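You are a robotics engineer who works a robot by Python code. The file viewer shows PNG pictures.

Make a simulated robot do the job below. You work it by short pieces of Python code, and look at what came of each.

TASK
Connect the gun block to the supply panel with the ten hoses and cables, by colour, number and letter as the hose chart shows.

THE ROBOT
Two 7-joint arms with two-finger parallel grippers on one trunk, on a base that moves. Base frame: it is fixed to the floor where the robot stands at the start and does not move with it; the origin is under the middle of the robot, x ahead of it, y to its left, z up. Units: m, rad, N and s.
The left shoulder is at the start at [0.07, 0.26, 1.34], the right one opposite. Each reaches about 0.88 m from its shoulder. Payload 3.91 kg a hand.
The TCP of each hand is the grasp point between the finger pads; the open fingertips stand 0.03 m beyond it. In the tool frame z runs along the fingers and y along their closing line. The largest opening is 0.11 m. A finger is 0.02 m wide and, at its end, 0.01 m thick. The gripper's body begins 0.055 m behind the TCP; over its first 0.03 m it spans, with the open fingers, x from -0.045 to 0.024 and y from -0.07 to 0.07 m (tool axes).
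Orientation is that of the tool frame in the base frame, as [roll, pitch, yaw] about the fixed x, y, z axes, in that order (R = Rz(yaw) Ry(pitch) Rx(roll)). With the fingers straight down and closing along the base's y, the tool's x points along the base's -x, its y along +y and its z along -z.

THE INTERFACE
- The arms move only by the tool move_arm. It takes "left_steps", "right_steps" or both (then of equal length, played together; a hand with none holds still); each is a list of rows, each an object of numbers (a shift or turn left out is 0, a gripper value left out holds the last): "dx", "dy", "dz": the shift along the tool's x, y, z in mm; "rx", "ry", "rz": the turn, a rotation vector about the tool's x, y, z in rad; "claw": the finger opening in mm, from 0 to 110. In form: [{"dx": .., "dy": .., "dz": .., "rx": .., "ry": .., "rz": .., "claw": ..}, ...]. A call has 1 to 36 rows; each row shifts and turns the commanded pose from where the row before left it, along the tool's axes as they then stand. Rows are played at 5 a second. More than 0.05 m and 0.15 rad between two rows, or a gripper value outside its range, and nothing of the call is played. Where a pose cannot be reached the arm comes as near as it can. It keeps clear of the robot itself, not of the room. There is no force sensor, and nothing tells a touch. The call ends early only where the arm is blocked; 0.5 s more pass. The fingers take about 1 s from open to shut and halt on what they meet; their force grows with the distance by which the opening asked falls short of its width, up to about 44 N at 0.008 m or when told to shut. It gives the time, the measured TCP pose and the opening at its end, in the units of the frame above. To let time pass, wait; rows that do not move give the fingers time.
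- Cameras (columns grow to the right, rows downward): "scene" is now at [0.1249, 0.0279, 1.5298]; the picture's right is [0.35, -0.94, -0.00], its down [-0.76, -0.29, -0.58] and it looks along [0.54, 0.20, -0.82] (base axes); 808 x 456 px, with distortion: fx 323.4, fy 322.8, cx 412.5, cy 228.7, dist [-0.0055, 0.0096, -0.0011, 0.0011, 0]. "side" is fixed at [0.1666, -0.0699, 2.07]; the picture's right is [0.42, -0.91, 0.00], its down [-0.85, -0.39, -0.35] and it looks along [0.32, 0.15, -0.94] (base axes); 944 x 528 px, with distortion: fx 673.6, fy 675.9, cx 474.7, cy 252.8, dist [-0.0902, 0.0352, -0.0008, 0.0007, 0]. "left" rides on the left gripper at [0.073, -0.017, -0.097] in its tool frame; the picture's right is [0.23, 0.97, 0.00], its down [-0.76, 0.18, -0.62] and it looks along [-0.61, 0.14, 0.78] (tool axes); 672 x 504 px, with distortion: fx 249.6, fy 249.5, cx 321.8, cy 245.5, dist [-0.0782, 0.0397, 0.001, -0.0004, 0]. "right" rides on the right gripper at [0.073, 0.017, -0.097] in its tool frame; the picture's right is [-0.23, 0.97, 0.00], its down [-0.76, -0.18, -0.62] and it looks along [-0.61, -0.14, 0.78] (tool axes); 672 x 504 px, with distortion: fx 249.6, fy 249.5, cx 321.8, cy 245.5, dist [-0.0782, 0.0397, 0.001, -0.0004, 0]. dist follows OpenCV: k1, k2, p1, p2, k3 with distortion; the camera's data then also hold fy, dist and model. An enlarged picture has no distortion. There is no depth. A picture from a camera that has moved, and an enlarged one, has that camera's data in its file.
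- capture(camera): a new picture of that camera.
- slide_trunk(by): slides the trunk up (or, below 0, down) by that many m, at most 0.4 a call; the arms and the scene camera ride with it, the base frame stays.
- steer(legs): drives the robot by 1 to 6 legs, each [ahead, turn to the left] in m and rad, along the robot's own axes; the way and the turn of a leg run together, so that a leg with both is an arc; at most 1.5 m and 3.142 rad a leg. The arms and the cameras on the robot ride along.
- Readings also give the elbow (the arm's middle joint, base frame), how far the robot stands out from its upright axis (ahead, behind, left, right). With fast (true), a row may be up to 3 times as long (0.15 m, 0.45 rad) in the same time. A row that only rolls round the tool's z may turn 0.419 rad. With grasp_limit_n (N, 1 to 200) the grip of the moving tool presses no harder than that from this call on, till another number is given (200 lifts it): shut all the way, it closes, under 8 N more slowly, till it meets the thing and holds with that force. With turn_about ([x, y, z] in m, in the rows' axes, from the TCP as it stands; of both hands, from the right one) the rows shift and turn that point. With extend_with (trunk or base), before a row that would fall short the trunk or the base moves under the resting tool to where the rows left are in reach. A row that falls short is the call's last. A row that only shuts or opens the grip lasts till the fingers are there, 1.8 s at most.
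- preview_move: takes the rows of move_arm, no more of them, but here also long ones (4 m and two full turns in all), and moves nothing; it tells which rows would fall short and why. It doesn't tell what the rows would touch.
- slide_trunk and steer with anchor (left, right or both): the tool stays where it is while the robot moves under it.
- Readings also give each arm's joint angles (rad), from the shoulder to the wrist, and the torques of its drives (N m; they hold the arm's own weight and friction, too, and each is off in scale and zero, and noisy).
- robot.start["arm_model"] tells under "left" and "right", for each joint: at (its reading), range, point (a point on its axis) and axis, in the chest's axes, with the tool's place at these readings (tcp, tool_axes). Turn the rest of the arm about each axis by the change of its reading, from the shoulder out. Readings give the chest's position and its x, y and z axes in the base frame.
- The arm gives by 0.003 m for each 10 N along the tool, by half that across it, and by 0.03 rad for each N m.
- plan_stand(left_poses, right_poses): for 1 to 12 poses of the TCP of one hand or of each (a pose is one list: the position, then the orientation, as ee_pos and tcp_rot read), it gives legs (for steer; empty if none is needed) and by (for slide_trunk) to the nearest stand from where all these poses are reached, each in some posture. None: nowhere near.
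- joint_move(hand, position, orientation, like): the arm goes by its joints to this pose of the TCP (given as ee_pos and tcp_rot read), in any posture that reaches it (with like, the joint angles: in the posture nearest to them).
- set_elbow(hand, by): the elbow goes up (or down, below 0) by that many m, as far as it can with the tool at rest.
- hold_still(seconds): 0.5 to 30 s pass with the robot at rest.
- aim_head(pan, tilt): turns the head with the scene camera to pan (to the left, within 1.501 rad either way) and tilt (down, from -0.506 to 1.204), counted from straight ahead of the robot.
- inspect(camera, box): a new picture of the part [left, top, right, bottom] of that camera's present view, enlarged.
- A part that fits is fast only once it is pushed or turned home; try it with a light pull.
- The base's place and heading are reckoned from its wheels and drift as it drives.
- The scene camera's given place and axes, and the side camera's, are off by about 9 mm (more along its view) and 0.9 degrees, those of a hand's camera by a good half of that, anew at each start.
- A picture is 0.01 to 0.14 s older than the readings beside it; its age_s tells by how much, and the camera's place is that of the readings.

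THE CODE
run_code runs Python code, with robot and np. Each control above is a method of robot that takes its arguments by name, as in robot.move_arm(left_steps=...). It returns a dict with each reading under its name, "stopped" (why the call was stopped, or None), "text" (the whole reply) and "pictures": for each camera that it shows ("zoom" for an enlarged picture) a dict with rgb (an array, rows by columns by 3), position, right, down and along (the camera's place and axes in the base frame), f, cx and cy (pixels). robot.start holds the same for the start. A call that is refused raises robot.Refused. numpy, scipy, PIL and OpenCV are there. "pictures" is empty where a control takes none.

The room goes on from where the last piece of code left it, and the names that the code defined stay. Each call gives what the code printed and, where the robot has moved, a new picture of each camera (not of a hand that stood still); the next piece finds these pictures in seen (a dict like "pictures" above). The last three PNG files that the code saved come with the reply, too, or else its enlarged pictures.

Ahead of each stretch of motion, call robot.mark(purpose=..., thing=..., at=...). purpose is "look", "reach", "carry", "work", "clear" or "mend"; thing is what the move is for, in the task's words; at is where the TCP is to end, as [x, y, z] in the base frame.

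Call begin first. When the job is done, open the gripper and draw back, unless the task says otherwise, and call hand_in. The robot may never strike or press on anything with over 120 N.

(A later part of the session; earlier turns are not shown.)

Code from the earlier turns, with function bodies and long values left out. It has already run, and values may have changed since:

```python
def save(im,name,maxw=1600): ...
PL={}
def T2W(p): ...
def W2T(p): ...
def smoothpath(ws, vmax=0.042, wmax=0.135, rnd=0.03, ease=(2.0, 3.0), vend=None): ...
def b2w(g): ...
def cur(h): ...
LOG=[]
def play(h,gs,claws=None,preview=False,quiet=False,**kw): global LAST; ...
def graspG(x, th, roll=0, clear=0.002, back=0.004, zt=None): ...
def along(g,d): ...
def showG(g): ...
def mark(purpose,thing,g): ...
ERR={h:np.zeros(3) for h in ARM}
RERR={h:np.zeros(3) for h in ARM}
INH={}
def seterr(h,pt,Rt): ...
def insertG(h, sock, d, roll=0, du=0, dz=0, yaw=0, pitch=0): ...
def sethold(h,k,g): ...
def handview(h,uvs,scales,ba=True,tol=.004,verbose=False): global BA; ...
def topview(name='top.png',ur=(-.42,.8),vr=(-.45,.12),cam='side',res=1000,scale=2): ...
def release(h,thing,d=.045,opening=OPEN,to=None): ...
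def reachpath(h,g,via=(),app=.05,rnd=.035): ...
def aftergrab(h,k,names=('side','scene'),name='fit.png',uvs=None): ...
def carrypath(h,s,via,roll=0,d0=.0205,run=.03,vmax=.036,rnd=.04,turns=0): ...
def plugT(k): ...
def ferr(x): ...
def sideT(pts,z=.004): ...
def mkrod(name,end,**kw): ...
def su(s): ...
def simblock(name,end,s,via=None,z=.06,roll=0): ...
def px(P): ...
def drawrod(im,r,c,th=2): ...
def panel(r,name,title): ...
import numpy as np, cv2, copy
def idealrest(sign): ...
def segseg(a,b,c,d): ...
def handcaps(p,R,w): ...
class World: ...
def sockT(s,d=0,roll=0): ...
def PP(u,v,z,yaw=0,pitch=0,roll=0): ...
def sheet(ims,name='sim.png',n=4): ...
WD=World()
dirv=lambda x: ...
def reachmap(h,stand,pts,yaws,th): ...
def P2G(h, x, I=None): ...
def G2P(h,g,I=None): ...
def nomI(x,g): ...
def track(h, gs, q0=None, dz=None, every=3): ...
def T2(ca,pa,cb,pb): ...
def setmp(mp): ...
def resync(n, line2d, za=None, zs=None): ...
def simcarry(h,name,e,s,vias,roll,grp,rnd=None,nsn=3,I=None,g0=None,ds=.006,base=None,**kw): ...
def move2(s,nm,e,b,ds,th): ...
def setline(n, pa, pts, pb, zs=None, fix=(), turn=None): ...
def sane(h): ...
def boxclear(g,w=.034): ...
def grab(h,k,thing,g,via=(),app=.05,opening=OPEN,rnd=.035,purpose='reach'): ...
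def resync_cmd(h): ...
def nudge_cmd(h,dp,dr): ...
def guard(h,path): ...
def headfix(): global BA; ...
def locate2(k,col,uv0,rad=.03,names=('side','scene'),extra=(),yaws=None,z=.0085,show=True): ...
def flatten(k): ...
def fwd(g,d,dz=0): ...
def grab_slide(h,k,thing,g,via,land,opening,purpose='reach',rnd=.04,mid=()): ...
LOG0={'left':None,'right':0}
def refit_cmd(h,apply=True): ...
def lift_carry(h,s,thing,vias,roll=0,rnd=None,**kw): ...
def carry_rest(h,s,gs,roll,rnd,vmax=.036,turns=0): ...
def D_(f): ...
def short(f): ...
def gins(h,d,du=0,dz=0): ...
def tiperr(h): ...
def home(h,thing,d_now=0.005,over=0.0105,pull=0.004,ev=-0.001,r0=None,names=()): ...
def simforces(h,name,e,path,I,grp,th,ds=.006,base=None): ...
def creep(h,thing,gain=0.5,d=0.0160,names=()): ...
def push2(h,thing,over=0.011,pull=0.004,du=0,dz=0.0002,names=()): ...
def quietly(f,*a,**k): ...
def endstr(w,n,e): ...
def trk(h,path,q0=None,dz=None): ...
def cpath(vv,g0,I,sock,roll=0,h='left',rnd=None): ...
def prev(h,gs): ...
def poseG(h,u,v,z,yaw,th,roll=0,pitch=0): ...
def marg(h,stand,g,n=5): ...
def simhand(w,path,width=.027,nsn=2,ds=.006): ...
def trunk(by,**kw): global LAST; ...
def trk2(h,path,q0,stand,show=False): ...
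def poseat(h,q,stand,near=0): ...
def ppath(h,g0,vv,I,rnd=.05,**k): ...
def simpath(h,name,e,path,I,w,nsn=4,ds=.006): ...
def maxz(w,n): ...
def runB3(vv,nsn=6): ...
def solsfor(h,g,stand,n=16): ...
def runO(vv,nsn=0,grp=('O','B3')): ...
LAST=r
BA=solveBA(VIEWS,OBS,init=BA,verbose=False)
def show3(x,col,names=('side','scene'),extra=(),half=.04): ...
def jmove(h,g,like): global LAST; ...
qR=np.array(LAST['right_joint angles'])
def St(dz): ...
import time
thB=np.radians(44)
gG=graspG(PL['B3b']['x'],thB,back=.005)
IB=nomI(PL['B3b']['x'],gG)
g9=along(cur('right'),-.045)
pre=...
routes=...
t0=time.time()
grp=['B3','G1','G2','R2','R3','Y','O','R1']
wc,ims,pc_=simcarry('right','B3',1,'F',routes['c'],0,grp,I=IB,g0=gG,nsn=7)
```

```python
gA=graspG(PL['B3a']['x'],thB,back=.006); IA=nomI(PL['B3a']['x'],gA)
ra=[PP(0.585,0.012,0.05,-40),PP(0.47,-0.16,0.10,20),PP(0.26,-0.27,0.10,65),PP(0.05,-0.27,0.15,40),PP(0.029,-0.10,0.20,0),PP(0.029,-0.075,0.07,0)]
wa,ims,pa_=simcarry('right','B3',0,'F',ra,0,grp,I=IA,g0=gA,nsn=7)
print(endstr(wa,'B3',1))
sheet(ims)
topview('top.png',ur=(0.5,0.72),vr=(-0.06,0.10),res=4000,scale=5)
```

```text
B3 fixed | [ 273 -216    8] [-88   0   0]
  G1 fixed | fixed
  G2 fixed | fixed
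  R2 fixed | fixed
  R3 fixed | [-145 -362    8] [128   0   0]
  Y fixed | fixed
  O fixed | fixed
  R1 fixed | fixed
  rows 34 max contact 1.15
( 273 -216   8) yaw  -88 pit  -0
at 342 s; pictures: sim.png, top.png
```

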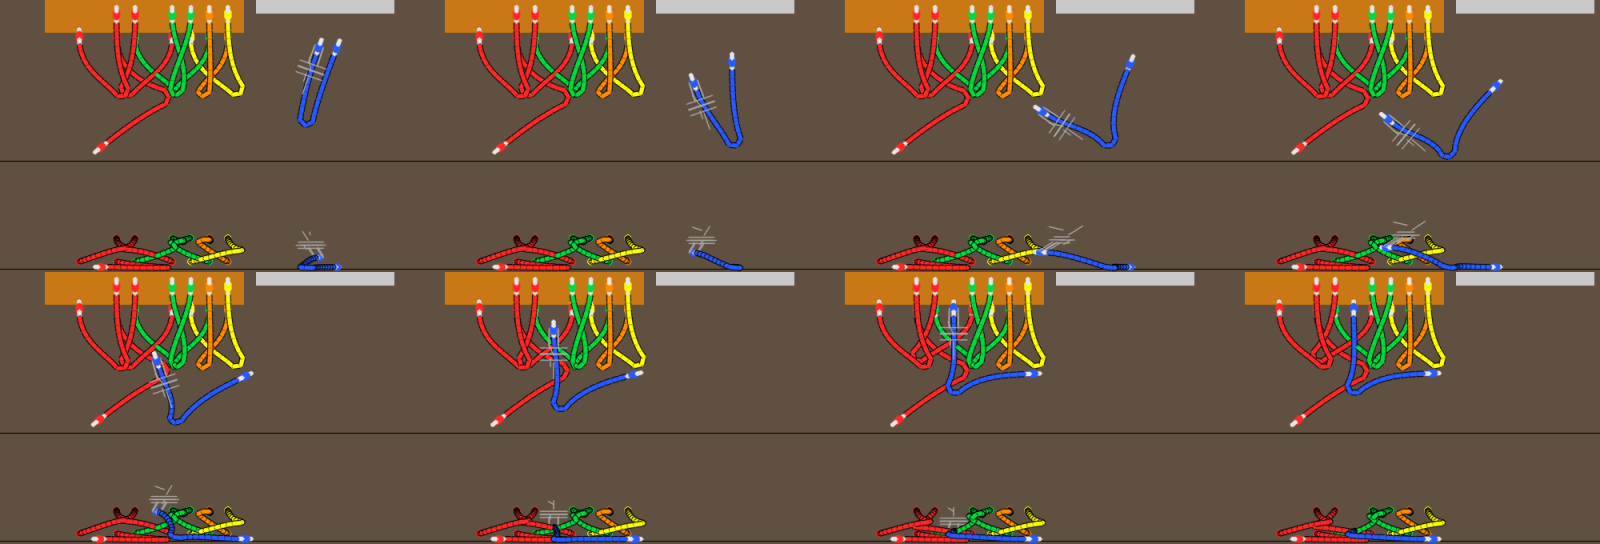

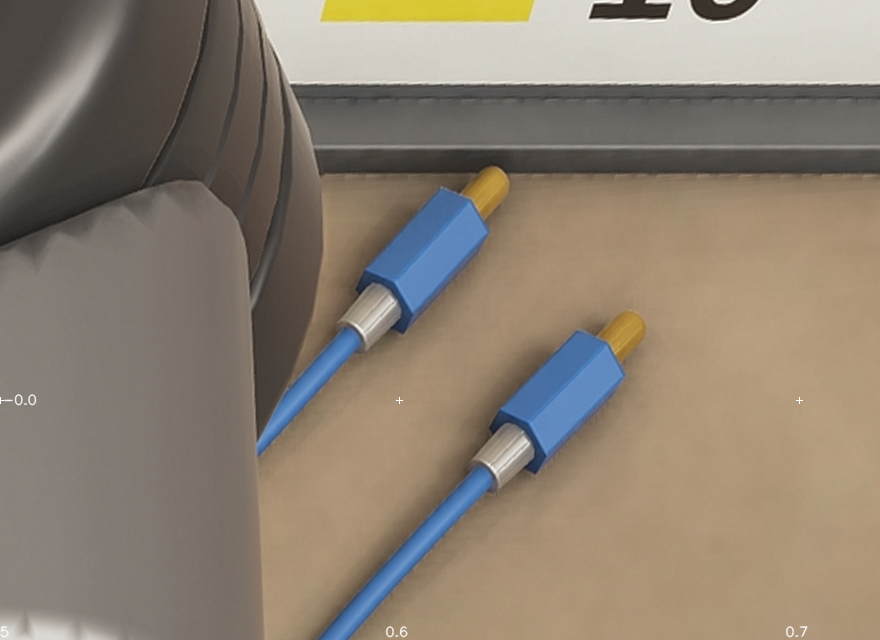

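```python
def Xof(u,v,yaw): return np.r_[T2W(np.array([u,v,.0083])),np.radians(yaw)+BA['g'][2],0,0]
for dz in [0.0,-.03,-.07]:
    print('dz',dz)
    for (u,v,yaw) in [(.27,-.22,-88),(.27,-.27,-100),(.25,-.26,-90),(.22,-.28,-95),(.22,-.28,-110),(.18,-.30,-110),(.30,-.25,-80)]:
        s=''
        for th in [36,44,52]:
            x=Xof(u,v,yaw); g=graspG(x,np.radians(th),back=.005)
            s+=' th%d %.2f'%(th,marg('left',St(dz),g,8))
        print('  ',u,v,yaw,s)
    s=''
    for th in [36,44,52]:
        x=Xof(.25,-.26,-90); g=graspG(x,np.radians(th),back=.005); I=nomI(x,g)
        s+=' th%d %.2f'%(th,marg('left',St(dz),P2G('left',sockT('3',-.012),I),8))
    print('   sock 3',s)
```

```text
dz 0.0
   0.27 -0.22 -88  th36 0.06 th44 0.13 th52 0.18
   0.27 -0.27 -100  th36 0.10 th44 0.16 th52 0.19
   0.25 -0.26 -90  th36 0.22 th44 0.28 th52 0.31
   0.22 -0.28 -95  th36 0.31 th44 0.35 th52 0.39
   0.22 -0.28 -110  th36 0.18 th44 0.21 th52 0.23
   0.18 -0.3 -110  th36 0.33 th44 0.36 th52 0.37
   0.3 -0.25 -80  th36 0.11 th44 0.19 th52 0.24
   sock 3  th36 0.16 th44 0.42 th52 0.54
dz -0.03
   0.27 -0.22 -88  th36 0.10 th44 0.18 th52 0.23
   0.27 -0.27 -100  th36 0.14 th44 0.20 th52 0.23
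   0.25 -0.26 -90  th36 0.24 th44 0.31 th52 0.35
   0.22 -0.28 -95  th36 0.33 th44 0.38 th52 0.43
   0.22 -0.28 -110  th36 0.21 th44 0.24 th52 0.27
   0.18 -0.3 -110  th36 0.36 th44 0.39 th52 0.41
   0.3 -0.25 -80  th36 0.13 th44 0.21 th52 0.26
   sock 3  th36 0.28 th44 0.44 th52 0.52
dz -0.07
   0.27 -0.22 -88  th36 -1.00 th44 0.22 th52 0.27
   0.27 -0.27 -100  th36 0.17 th44 0.22 th52 0.28
   0.25 -0.26 -90  th36 0.26 th44 0.33 th52 0.38
   0.22 -0.28 -95  th36 0.35 th44 0.41 th52 0.46
   0.22 -0.28 -110  th36 0.25 th44 0.29 th52 0.32
   0.18 -0.3 -110  th36 0.39 th44 0.43 th52 0.46
   0.3 -0.25 -80  th36 0.15 th44 0.23 th52 0.29
   sock 3  th36 0.30 th44 0.45 th52 0.57
at 342 s; pictures: none, as the robot has not moved
```

```python
preA=smoothpath([g9,poseG('right',0.34,-0.06,0.29,-15,42),poseG('right',0.50,-0.075,0.19,-40,44),along(gA,-.05),gA],rnd=.05,ease=(1.5,4.5))
_,m_,qgA=trk2('right',preA,qR,St(-.03)); print(m_,qgA.round(2))
var={
 'v1':[PP(0.585,0.012,0.05,-40),PP(0.48,-0.17,0.10,15),PP(0.28,-0.30,0.10,70),PP(0.0,-0.30,0.15,55),PP(0.029,-0.11,0.20,0),PP(0.029,-0.075,0.07,0)],
 'v2':[PP(0.585,0.012,0.05,-40),PP(0.48,-0.17,0.10,15),PP(0.28,-0.29,0.10,70),PP(0.02,-0.31,0.22,55),PP(0.029,-0.11,0.20,0),PP(0.029,-0.075,0.07,0)],
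 'v3':[PP(0.585,0.012,0.05,-40),PP(0.48,-0.17,0.10,15),PP(0.28,-0.29,0.10,70),PP(-0.03,-0.30,0.20,50),PP(0.029,-0.11,0.20,0),PP(0.029,-0.075,0.07,0)],
}
allims=[];RES={}
for k,v in var.items():
    p=cpath(v,gA,IA,'F',0,'right')
    print(k,len(p),end=' '); b,m,q=trk2('right',p,qgA,St(-.03),show=True); print('     ',b,m,q.round(2))
    w,ims,_=quietly(simcarry,'right','B3',0,'F',v,0,grp,I=IA,g0=gA,nsn=7)
    RES[k]=w
    print('   ',endstr(w,'B3',1),'| R3b',endstr(w,'R3',1),'maxf %.1f'%w.maxf)
    allims+=[ims[2],ims[3],ims[4],ims[-1]]
sheet(allims)
```

```text
5:0.14 [ 1.3   0.76 -1.99  0.97 -0.72 -0.58 -0.33]
v1 38 3:0.62 5:0.67 3:0.67 4:0.56 4:0.40 4:0.30 4:0.24 4:0.20 4:0.16 4:0.13 4:0.15 4:0.24 5:0.34 5:0.24 5:0.21 5:0.20 2:0.27 2:0.28 2:0.30
      0 4:0.13 [ 1.36 -0.09 -1.96  0.95 -0.92 -0.71 -0.32]
    ( 272 -227   8) yaw  -91 pit  -0 | R3b (-146 -363   8) yaw  128 pit   0 maxf 1.1
v2 38 3:0.62 5:0.67 3:0.67 4:0.56 4:0.40 4:0.31 4:0.26 4:0.22 4:0.17 4:0.09 4:0.06 4:0.11 4:0.26 5:0.31 5:0.26 5:0.23 2:0.26 2:0.28 2:0.30
      0 4:0.06 [ 1.36 -0.09 -1.97  0.95 -0.92 -0.7  -0.31]
    ( 272 -230   8) yaw  -91 pit  -0 | R3b (-146 -363   8) yaw  128 pit   0 maxf 1.1
v3 39 3:0.62 5:0.67 3:0.67 4:0.57 4:0.41 4:0.31 4:0.26 4:0.23 4:0.19 4:0.13 4:0.11 4:0.17 4:0.29 5:0.29 5:0.26 5:0.22 2:0.26 2:0.27 2:0.29 2:0.31
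      0 4:0.11 [ 1.36 -0.09 -1.97  0.95 -0.92 -0.7  -0.32]
    ( 268 -237   8) yaw  -93 pit  -0 | R3b (-146 -363   8) yaw  128 pit   0 maxf 1.1
at 342 s; pictures: sim.png
```

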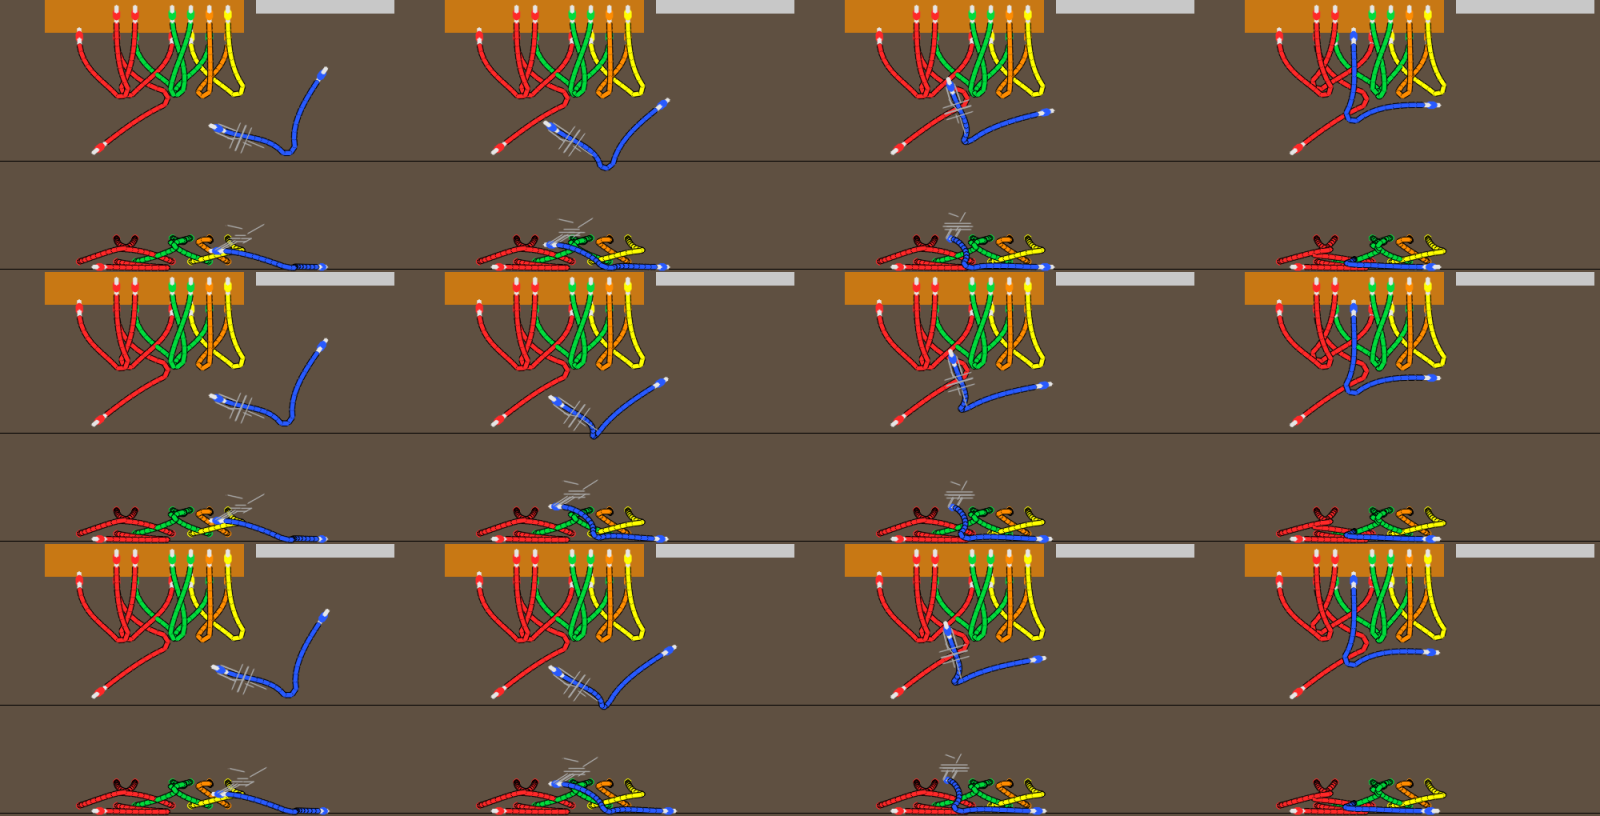

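```python
DZ=-0.095
release('right','orange cable at panel socket 9',d=.045,opening=28)
refit_cmd('right')
gpre=along(gA,-.075)
gup=gpre.copy(); gup[2]-=DZ
path=smoothpath([cur('right'),poseG('right',0.31,-0.05,0.28,-12,42),poseG('right',0.47,-0.05,0.25,-35,44),gup],rnd=.07,ease=(1.5,2.5))
guard('right',path)
print(prev('right',path))
mark('reach','blue hose 3-F, block end',gA)
play('right',path)
print(showG(cur('right')))
```

```text
cmd offset 13 [-0.1  0.  -0.1] [ 0.3 -0.9 -0.4]
  margins 5:0.51 5:0.17 5:0.14 5:0.43 5:0.51
every row is in reach
right t=346.6 stopped None err(table mm) [ 1.  -1.5 -1.6] rot mrad [ 2.2 -6.5  4.3] grip 28.3 q [ 1.49  0.8  -2.17  1.33 -0.91 -0.68 -0.01]
(array([555.2, -19.9, 179.1]), array([-43.1,  44. ,   0. ]))
at 347 s; pictures: scene, right, side
```

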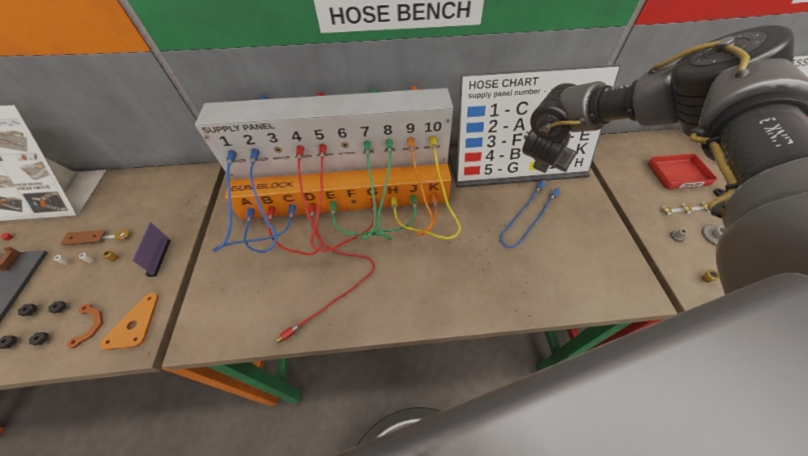

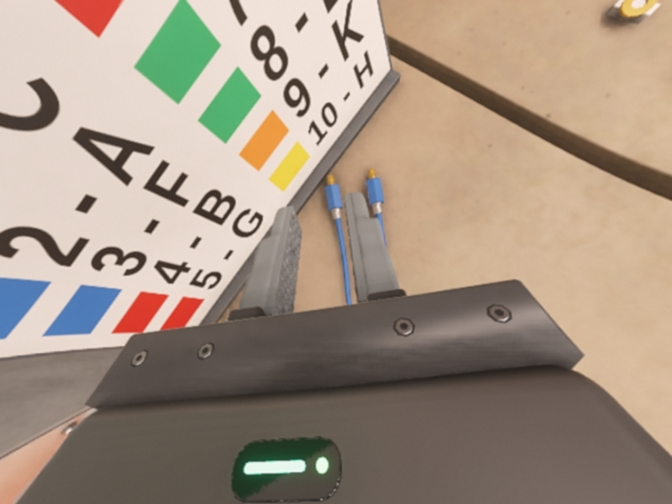

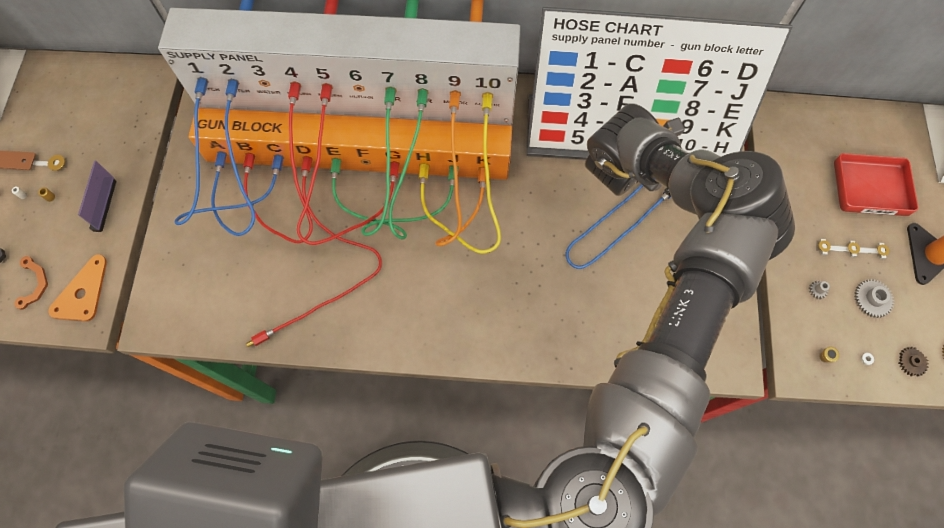

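```python
print(np.round(W2T(b2w(np.r_[LAST['right_elbow'],0,0,0])[:3]),3) if False else LAST['right_elbow'], LAST['left_elbow'])
r=trunk(DZ)
print(showG(cur('right')), LAST['chest position'])
print(short(sethold)); print(short(seterr)); print(short(resync_cmd))
```

```text
[0.5758, -0.2276, 1.3768] [-0.2046, 0.6152, 1.4013]
  trunk None chest dz -97.8 t=348.5
    left [1.6 0.3 2.5]
    right [-0.1 -1.9 -0.4]
(array([555.2, -19.9,  84.1]), array([-43.1,  44. ,   0. ])) [0.0005, -0.0004, 1.32]
G2pose g call1 UNPACK_SEQUENCE: =>p, R PL k [] #'x' [] =>ldx, R .T x #None #3 BINARY_SLICE: p op- op@ =>c #0 c #1 []= 
 dict k PL k [] #'col' [] c, R .T plugR g #3 [] x #4 [] g #5 [] call3 op@ g #4 [] #('k', 'col', 'c', 'R', 'th') callkw5 INH h []= RETURN_CONST:None
G2pose cur h call1 call1 UNPACK_SEQUENCE: =>pc, Rc pt, pc op- ERR h []= _log Rt, Rc .T op@ call1 RERR h []= 
 print #'  true-cmd' ERR h [] tf call0 #1 [] op@ #1000.0 op* .round #1 call1 RERR h [] tf call0 #1 [] op@ #1000.0 op* .round #1 call1 call3 ; RETURN_CONST:None
robot .capture h #('camera',) callkw1 #'pictures' [] h [] =>cam handpose h LAST cam call3 UNPACK_SEQUENCE: =>p, R pose2G p, R CG h [] #3 [] #('near',) callkw3 CG h []= print showG cur h call1 call1 call1 ; RETURN_CONST:None
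at 348 s; pictures: scene, right, left, side
```

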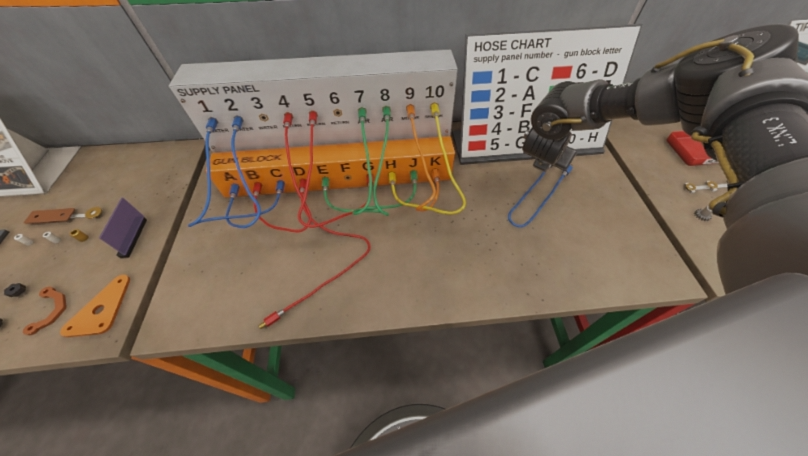

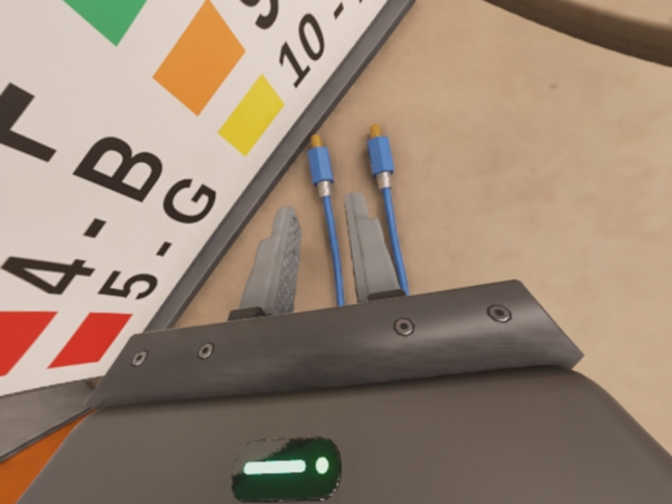

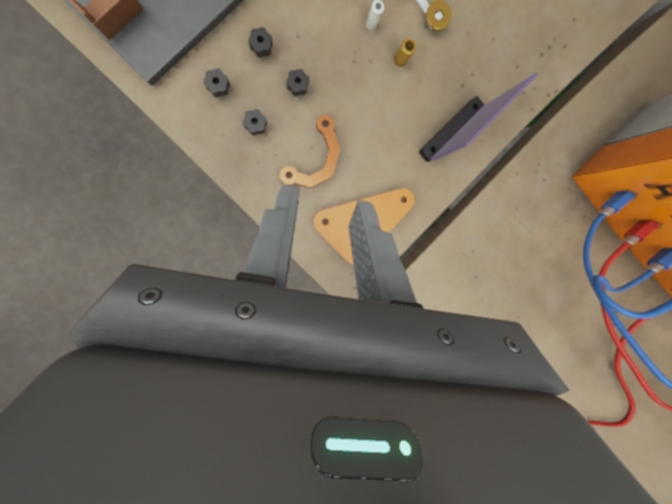

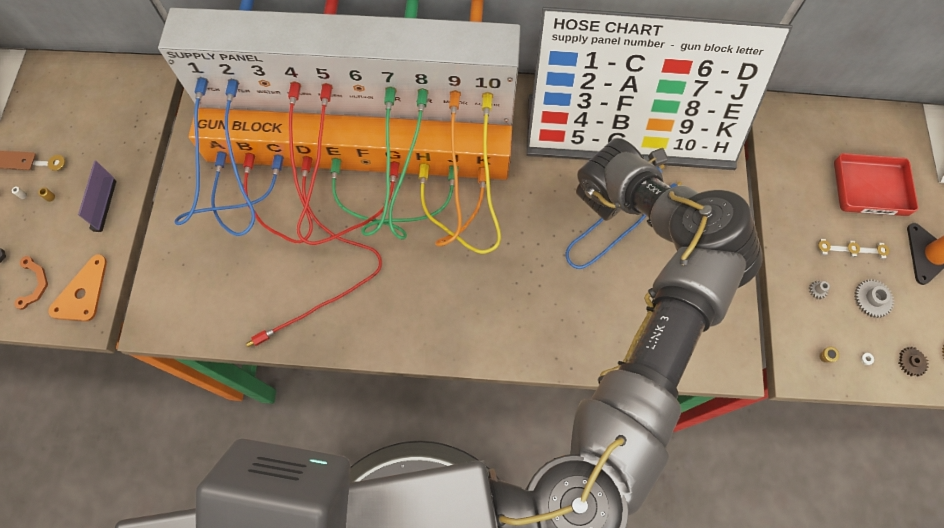

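```python
LOG0['right']=len(LOG); LOG0['left']=len(LOG)
S2=St(-0.02)
cams,pt,Rt_=handview('right',[(322,165),(200,130),(100,200),(260,80)],[5,2.6,2.6,2.6])
x0=PL['B3a']['x'].copy()
xa=locate2('B3a','blue',(0.6045,0.0329),0.006,names=(),extra=[cams[0]],show=True)
print((W2T(x0[:3])*1000).round(1), (plugT('B3a')[:3]*1000).round(1))
```

```text
view R107 [] 0 marks
  true-cmd [ 0.  -1.8 -0.4] [ 2.1 -6.   4.2]
  scores [1.57]
  B3a [603.9  32.8   8.6] [-43.1   1.2   1.9] n 154 med 0.040 inl 0.90 sd [0.17 0.04 0.35]
[604.5  32.9   8.3] [603.9  32.8   8.6]
at 348 s; pictures: loc.png
```

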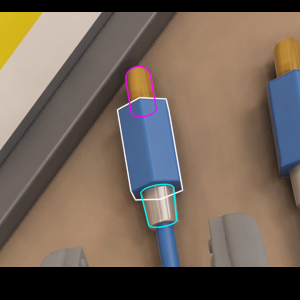

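```python
x=PL['B3a']['x']; x[:3]=(x[:3]+x0[:3])/2; x[2]=BA['g'][8]+.0083; x[4]=0; x[3]=x0[3]
gA=graspG(x,thB,back=.0055,clear=.002)
w=grab('right','B3a','blue hose 3-F, block end',gA,via=(),app=.03,rnd=.01,opening=28)
print(w)
cams=aftergrab('right','B3a',names=())
```

```text
margins 3:0.46 3:0.50
right t=349.7 stopped stopped in row 3 (right hand): the arm was blocked; the commanded pose is now the measured one err(table mm) [-1.7 -3.  -0.2] rot mrad [ 2.7 -6.   5. ] grip 28.3 q [ 1.33  0.74 -2.13  0.98 -0.69 -0.54 -0.23]
clock: 349.7
left_ee_pos: [0.1128, 0.7836, 1.0654]
left_tcp_rot: [-3.137, -0.601, 0.965]
left_grip_width: 0.0322
left_joint angles: [1.459, 1.351, -1.543, 1.758, -1.031, -0.442, -0.918]
left_joint torques: [12.34, 1.82, 9.27, 2.17, 0.75, -0.2, 0.28]
left_elbow: [-0.2014, 0.6163, 1.3106]
right_ee_pos: [0.8666, -0.1438, 0.8793]
right_tcp_rot: [3.138, -0.774, -0.383]
right_grip_width: 0.0283
right_joint angles: [1.326, 0.737, -2.131, 0.984, -0.691, -0.543, -0.23]
right_joint torques: [20.59, 3.75, 4.6, -1.68, 0.35, -0.56, -0.14]
right_elbow: [0.5706, -0.2053, 1.2332]
right joints allow a turn about the tool's z of: [6.283, -2.967]
trunk travel left (down, up): [-0.832, 0.108]
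robot x, y, heading: [-0.0023, -0.0015, 0.604]
stands out: [0.667, 0.284, 0.688, 0.646]
chest position: [0.0007, -0.0003, 1.321]
chest axes: [[0.824, 0.5666, -0.0005], [-0.5666, 0.824, 0.0003], [0.0006, 0.0, 1.0]]
head pan, tilt: [-0.328, 0.955]
stopped in row 3 (right hand): the arm was blocked; the commanded pose is now the measured one
Traceback (most recent call last):
  File "code220", line 3, in <module>
    w=grab('right','B3a','blue hose 3-F, block end',gA,via=(),app=.03,rnd=.01,opening=28)
RuntimeError: move ended short
at 350 s; pictures: scene, right, side
```

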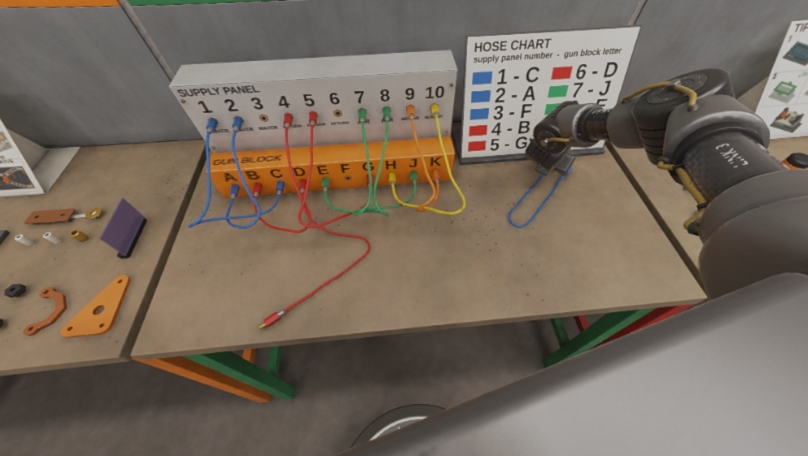

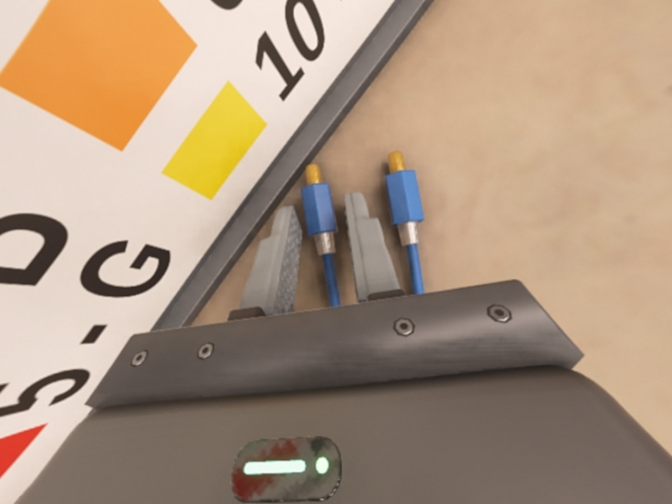

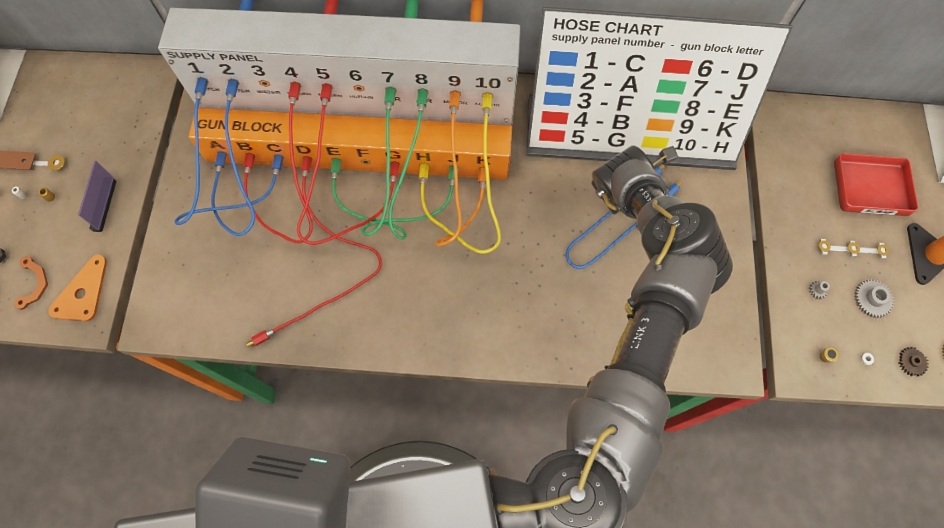

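```python
resync_cmd('right'); LOG0['right']=len(LOG)
cams,pt,Rt_=handview('right',[(318,205),(200,160),(120,270),(300,40)],[4,2.6,2.6,2.6])
xk=PL['B3a']['x'].copy()
xa=locate2('B3a','blue',(0.6045,0.0329),0.006,names=(),extra=[cams[0]],show=True)
print((W2T(xk[:3])*1000).round(1), (plugT('B3a')[:3]*1000).round(1))
P=np.array([[x_,y_,.03] for x_ in(-.01,.01) for y_ in (-.024,-.014,.014,.024)])
print((W2T(pt+P@Rt_.T)*1000).round(1))
print(showG(gA))
r=robot.inspect(camera='right',box=[230,140,400,270]); save(r['pictures']['zoom']['rgb'],'z.png')
topview('top.png',ur=(0.32,0.80),vr=(-0.02,0.14),res=2500,scale=4)
```

```text
(array([589.3,  15.2,  30.9]), array([-42.8,  44.3,  -0.2]))
  view R108 [] 0 marks
  true-cmd [0. 0. 0.] [ 0. -0.  0.]
  scores [1.47]
  B3a [604.4  33.7   8.6] [-43.2   0.7   4.1] n 150 med 0.042 inl 0.87 sd [0.17 0.04 0.38]
[604.2  32.8   8.3] [604.4  33.7   8.6]
[[581.2  41.6   2.4]
 [588.5  34.8   2.4]
 [609.   15.8   2.5]
 [616.4   9.    2.5]
 [590.8  52.1  16.4]
 [598.2  45.3  16.4]
 [618.7  26.3  16.5]
 [626.1  19.5  16.5]]
(array([590.8,  18.6,  30.5]), array([-43.1,  44. ,   0. ]))
at 350 s; pictures: loc.png, z.png, top.png
```

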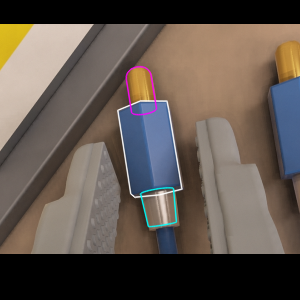

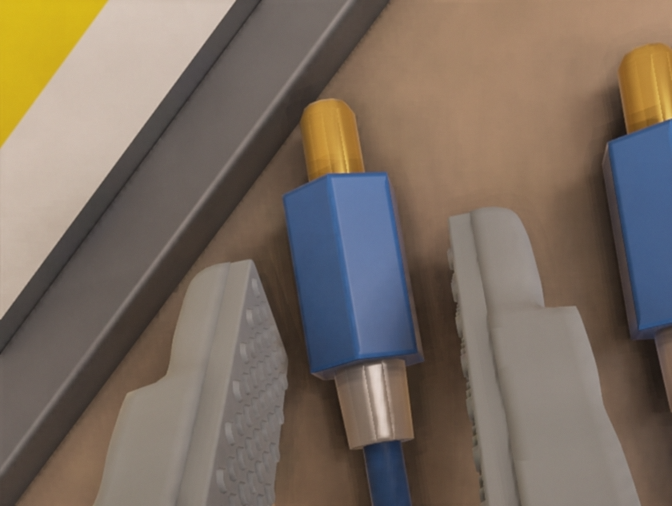

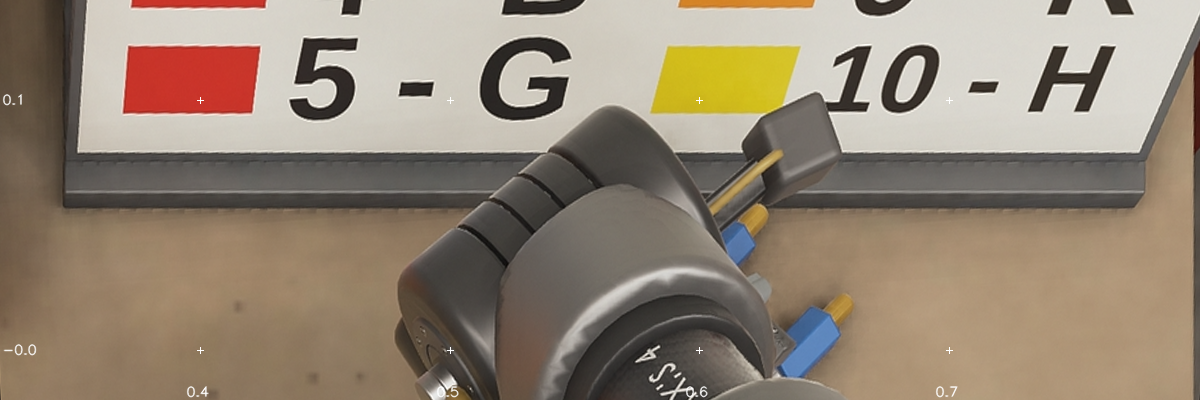

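```python
x=PL['B3a']['x']; x[:3]=(x[:3]+xk[:3])/2; x[2]=BA['g'][8]+.0083; x[4]=0; x[3]=xk[3]
gA=graspG(x,thB,back=.0058,clear=.0021)
print(showG(cur('right')),showG(gA))
mark('reach','blue hose 3-F, block end',gA)
r=play('right',[gA,gA],[25,0])
sethold('right','B3a',gA)
cams=aftergrab('right','B3a',names=())
```

```text
(array([589.3,  15.2,  30.9]), array([-42.8,  44.3,  -0.2])) (array([590.7,  18.8,  30.6]), array([-43.1,  44. ,   0. ]))
right t=350.8 stopped None err(table mm) [ 0.1 -1.  -0. ] rot mrad [-6.3  3.4 -8.3] grip 17.3 q [ 1.32  0.72 -2.12  0.95 -0.7  -0.52 -0.24]
  view R109 [] 0 marks
  true-cmd [-0.3 -0.9 -0.7] [-6.5  3.3 -6. ]
  in-hand shift(table mm) [0.28 0.68 0.13] deg [-0.1  0.7  0.9] y_tool -0.26 n 74 med 0.075 inl 0.74 sd [0.14 0.1  0.29] [0.3 0.5 1.3]
  in tool: c [ 0.64 -0.26 30.33] tilt to axis 42.9 pad below axis 7.0 skew 0.1 grip 17.3
at 351 s; pictures: scene, right, side, fit.png
```

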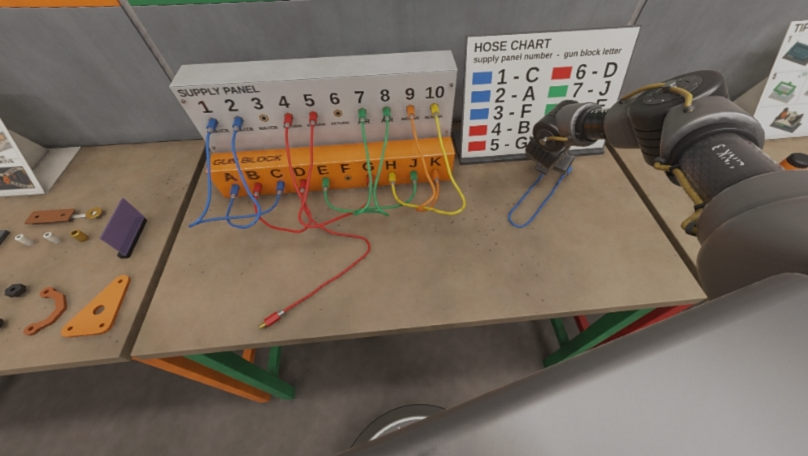

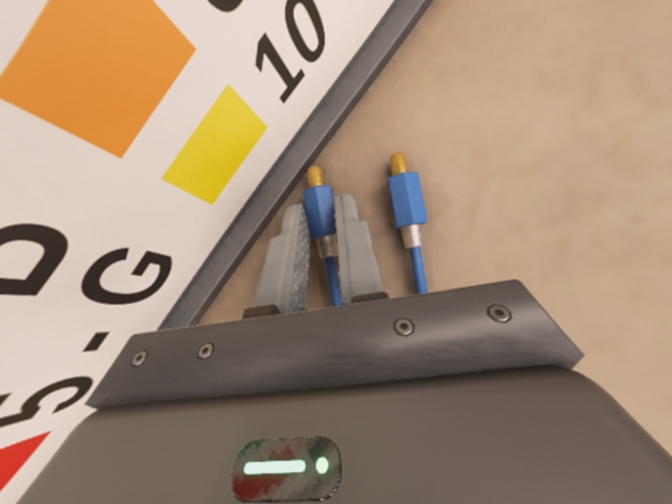

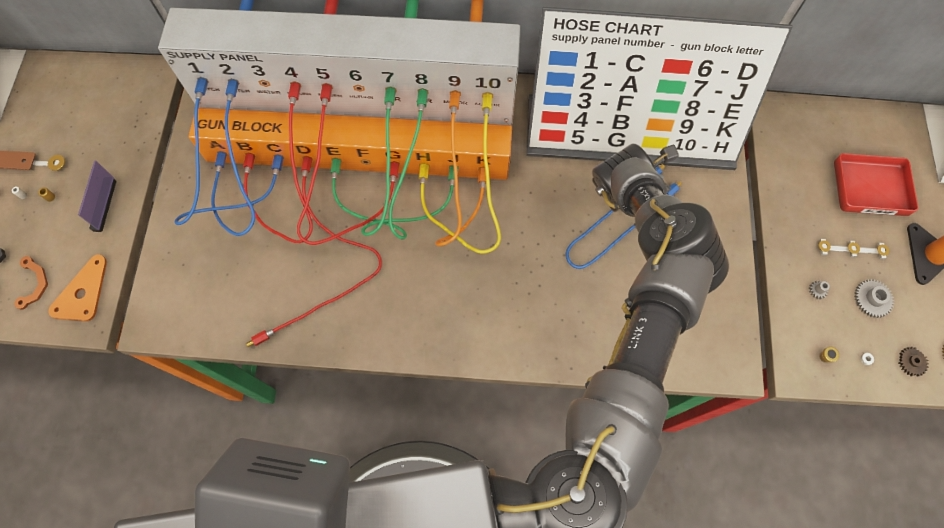

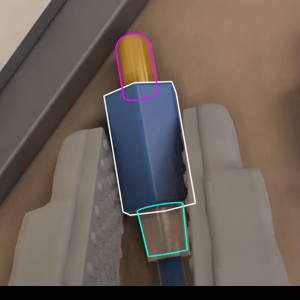

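```python
ERR['right'][:]=0; RERR['right'][:]=0
I=INH['right']
vB=[PP(0.583,0.010,0.05,-40),PP(0.48,-0.17,0.10,15),PP(0.28,-0.29,0.10,70),PP(-0.01,-0.29,0.17,50),PP(0.029,-0.105,0.185,0)]
g0=cur('right')
gs=[P2G('right',v) for v in vB]
p1=smoothpath([g0]+gs,vmax=.036,rnd=[.03,.07,.07,.05],ease=(3,3))
print(len(p1)); print(trk2('right',p1,np.array(LAST['right_joint angles']),S2,show=True))
print(prev('right',p1[:36]))
w=WD.only(grp)
ims,fs=simpath('right','B3',0,p1,I,w,nsn=8)
print(fs,endstr(w,'B3',1)); sheet(ims); wB=w
```

```text
33
3:0.50 3:0.60 3:0.61 3:0.63 4:0.46 4:0.35 4:0.29 4:0.25 4:0.21 4:0.16 4:0.16 4:0.22 5:0.34 5:0.26 5:0.23 5:0.20 5:0.20
(0, '4:0.15', array([ 1.75783408, -0.1292656 , -2.08878425,  1.47493649, -1.2623626 , -0.48431526,  0.31184127]))
every row is in reach
[1.1, 0.2, 0.2, 0.2, 0.2, 0.2, 0.2, 0.2, 0.2, 0.2, 0.2, 0.2, 0.2, 0.2, 0.2, 0.2, 0.2, 0.2, 0.2, 0.2, 0.2, 0.2, 0.2, 0.2, 0.2, 0.2, 0.2, 0.2, 0.2, 0.2, 0.2, 0.2, 0.2] ( 287 -247   8) yaw  -88 pit  -1
at 351 s; pictures: scene, side, sim.png
```

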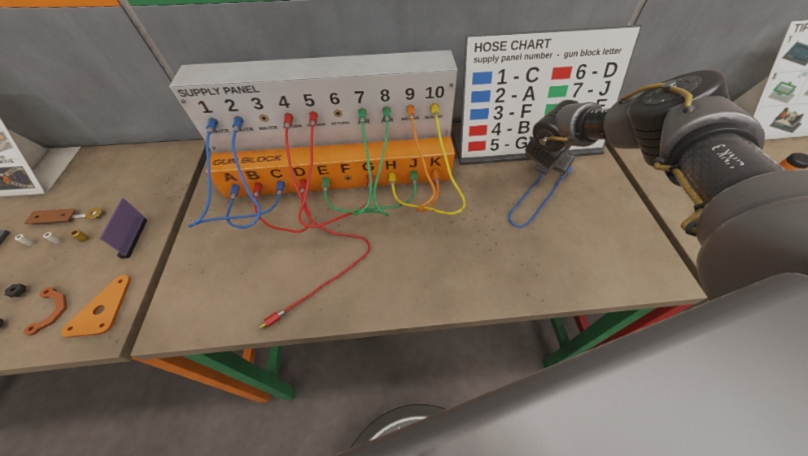

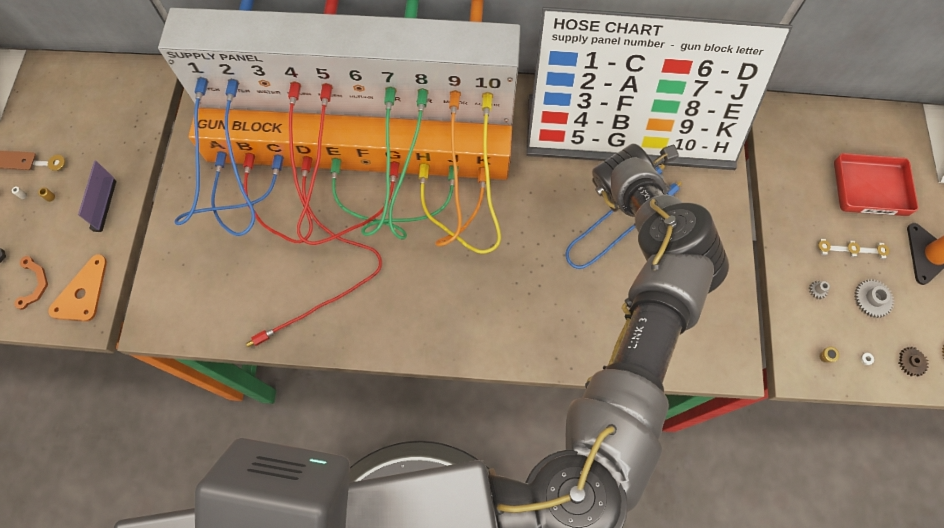

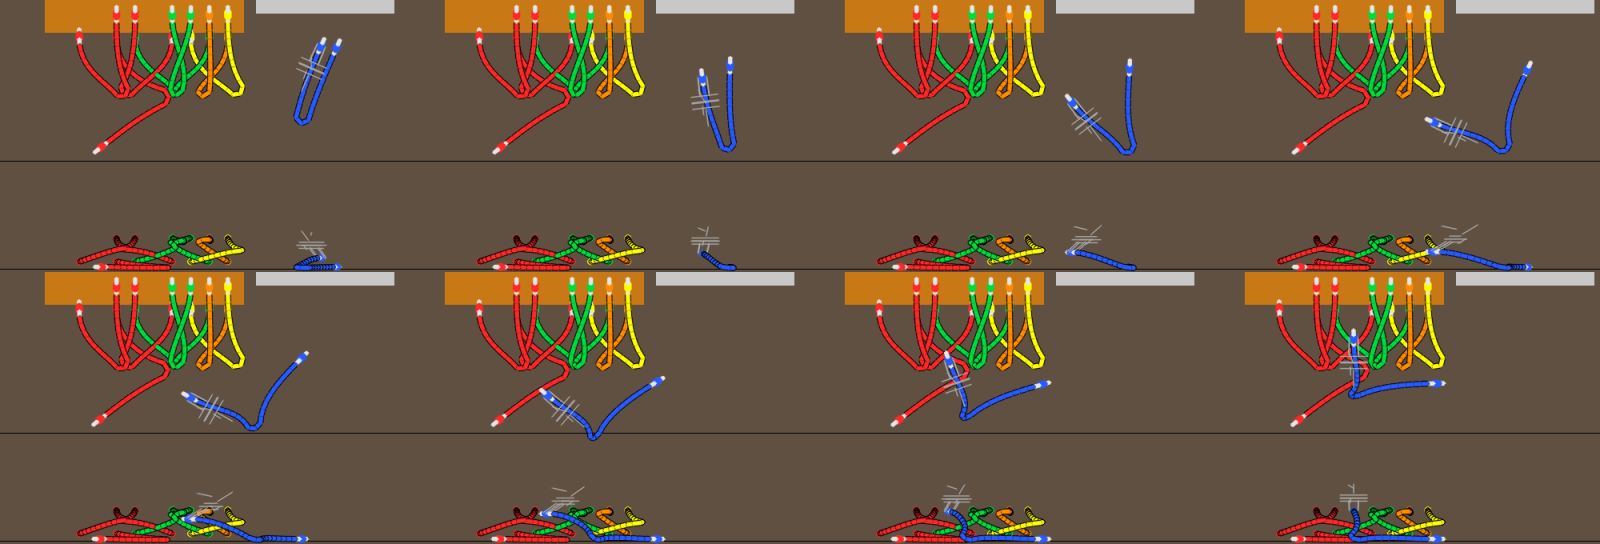

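```python
mark('carry','blue hose to gun block socket F',insertG('right','F',0,0))
pa=smoothpath([g0,gs[0]],vmax=.03,ease=(2.5,1))
r=play('right',pa,quiet=True)
print(r['right_grip_width'])
if r['right_grip_width']>.012:
    pb=smoothpath(gs,vmax=.036,rnd=[.07,.07,.05],ease=(1.5,3))
    INH['right'].update(sock='F',roll=0)
    r=play('right',pb)
```

```text
0.0173
right t=358.5 stopped None err(table mm) [-3.7 -0.7 -0.8] rot mrad [-3.6 -1.1 -5. ] grip 17.3 q [ 1.77 -0.14 -2.12  1.48 -1.25 -0.46  0.34]
at 359 s; pictures: scene, right, side
```

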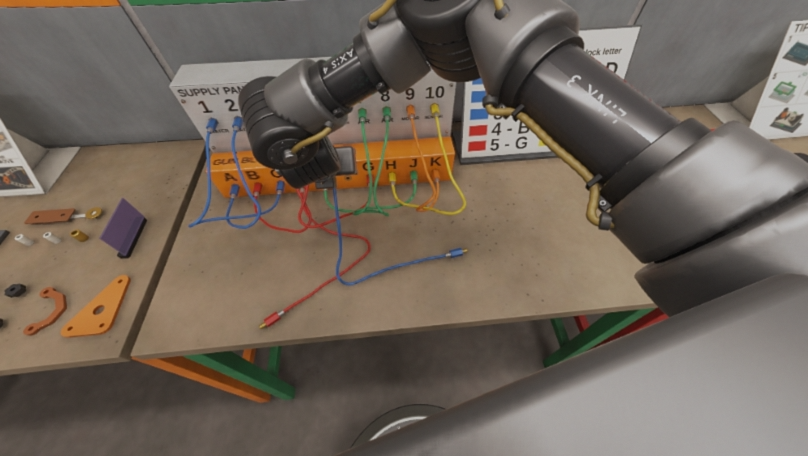

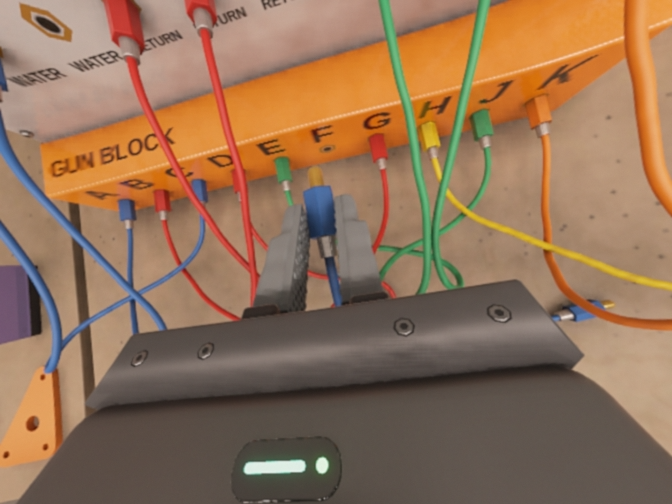

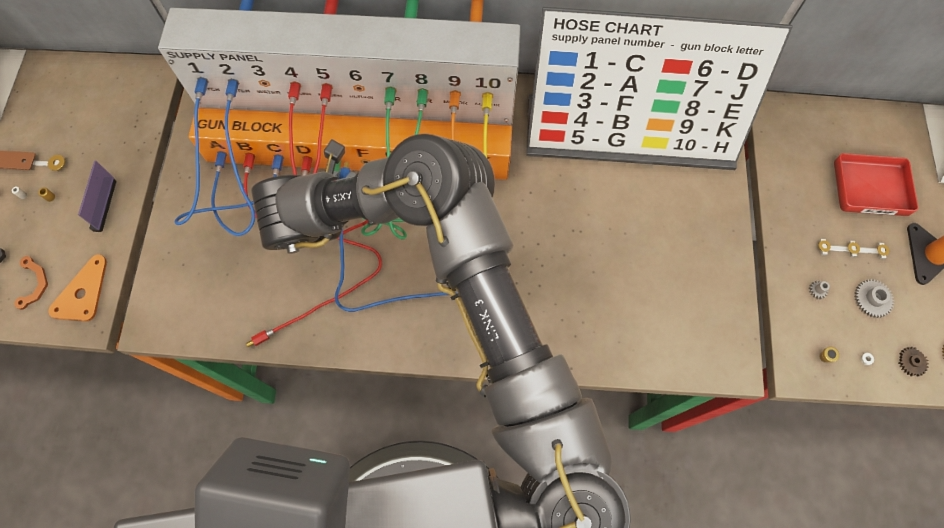

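```python
refit_cmd('right')
cams,pt,Rt_=handview('right',[(318,205),(330,140),(150,180),(480,105)],[4,3,2.6,2.6])
print(showG(cur('right')))
ERR['right'][:]=0; RERR['right'][:]=0
via=[P2G('right',PP(0.029,-0.066,0.085,0))]
p2=carrypath('right','F',via,0,run=.018,vmax=.03,rnd=.03)
print(len(p2)); print(trk2('right',p2,np.array(LAST['right_joint angles']),S2,show=True)); print(prev('right',p2))
for g in p2: print(showG(g)[0],boxclear(g,.017))
import copy
w=copy.deepcopy(wB)
ims,fs=simpath('right','B3',0,p2,INH['right'],w,nsn=4)
print(fs,endstr(w,'B3',1)); sheet(ims); wB2=w
```

```text
cmd offset 1 [-3.7 -0.7 -0.8] [-3.6 -1.1 -5. ]
  view R110 ['F'] 6 marks
  true-cmd [1.  0.1 0.3] [ 1.3 -0.7  0.2]
(array([  25.7, -126.9,  206. ]), array([-0.3, 42.7, -0.1]))
9
5:0.23 2:0.27 2:0.29 2:0.30 2:0.32
(0, '5:0.23', array([ 1.33322595, -0.08462075, -1.94132627,  0.93049479, -0.90627238, -0.70331719, -0.36425841]))
every row is in reach
[  25.9 -124.8  200.7] block 129.2 table 171.9
[  26.5 -118.4  184.8] block 114.2 table 155.9
[  27.4 -107.7  158.2] block 90.8 table 129.4
[ 28.4 -97.1 131.6] block 71.3 table 102.8
[ 29.1 -86.9 104.9] block 59.2 table 76.1
[ 29.3 -79.   81.1] block 51.2 table 52.3
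[ 29.3 -69.4  66.5] block 41.6 table 37.7
[ 29.3 -59.1  63.9] block 31.4 table 35.1
[ 29.3 -55.6  63.9] block 27.8 table 35.1
[0.2, 0.2, 0.2, 0.2, 0.2, 0.3, 0.4, 0.4, 0.2] ( 271 -230   8) yaw  -85 pit   0
at 359 s; pictures: scene, side, sim.png
```

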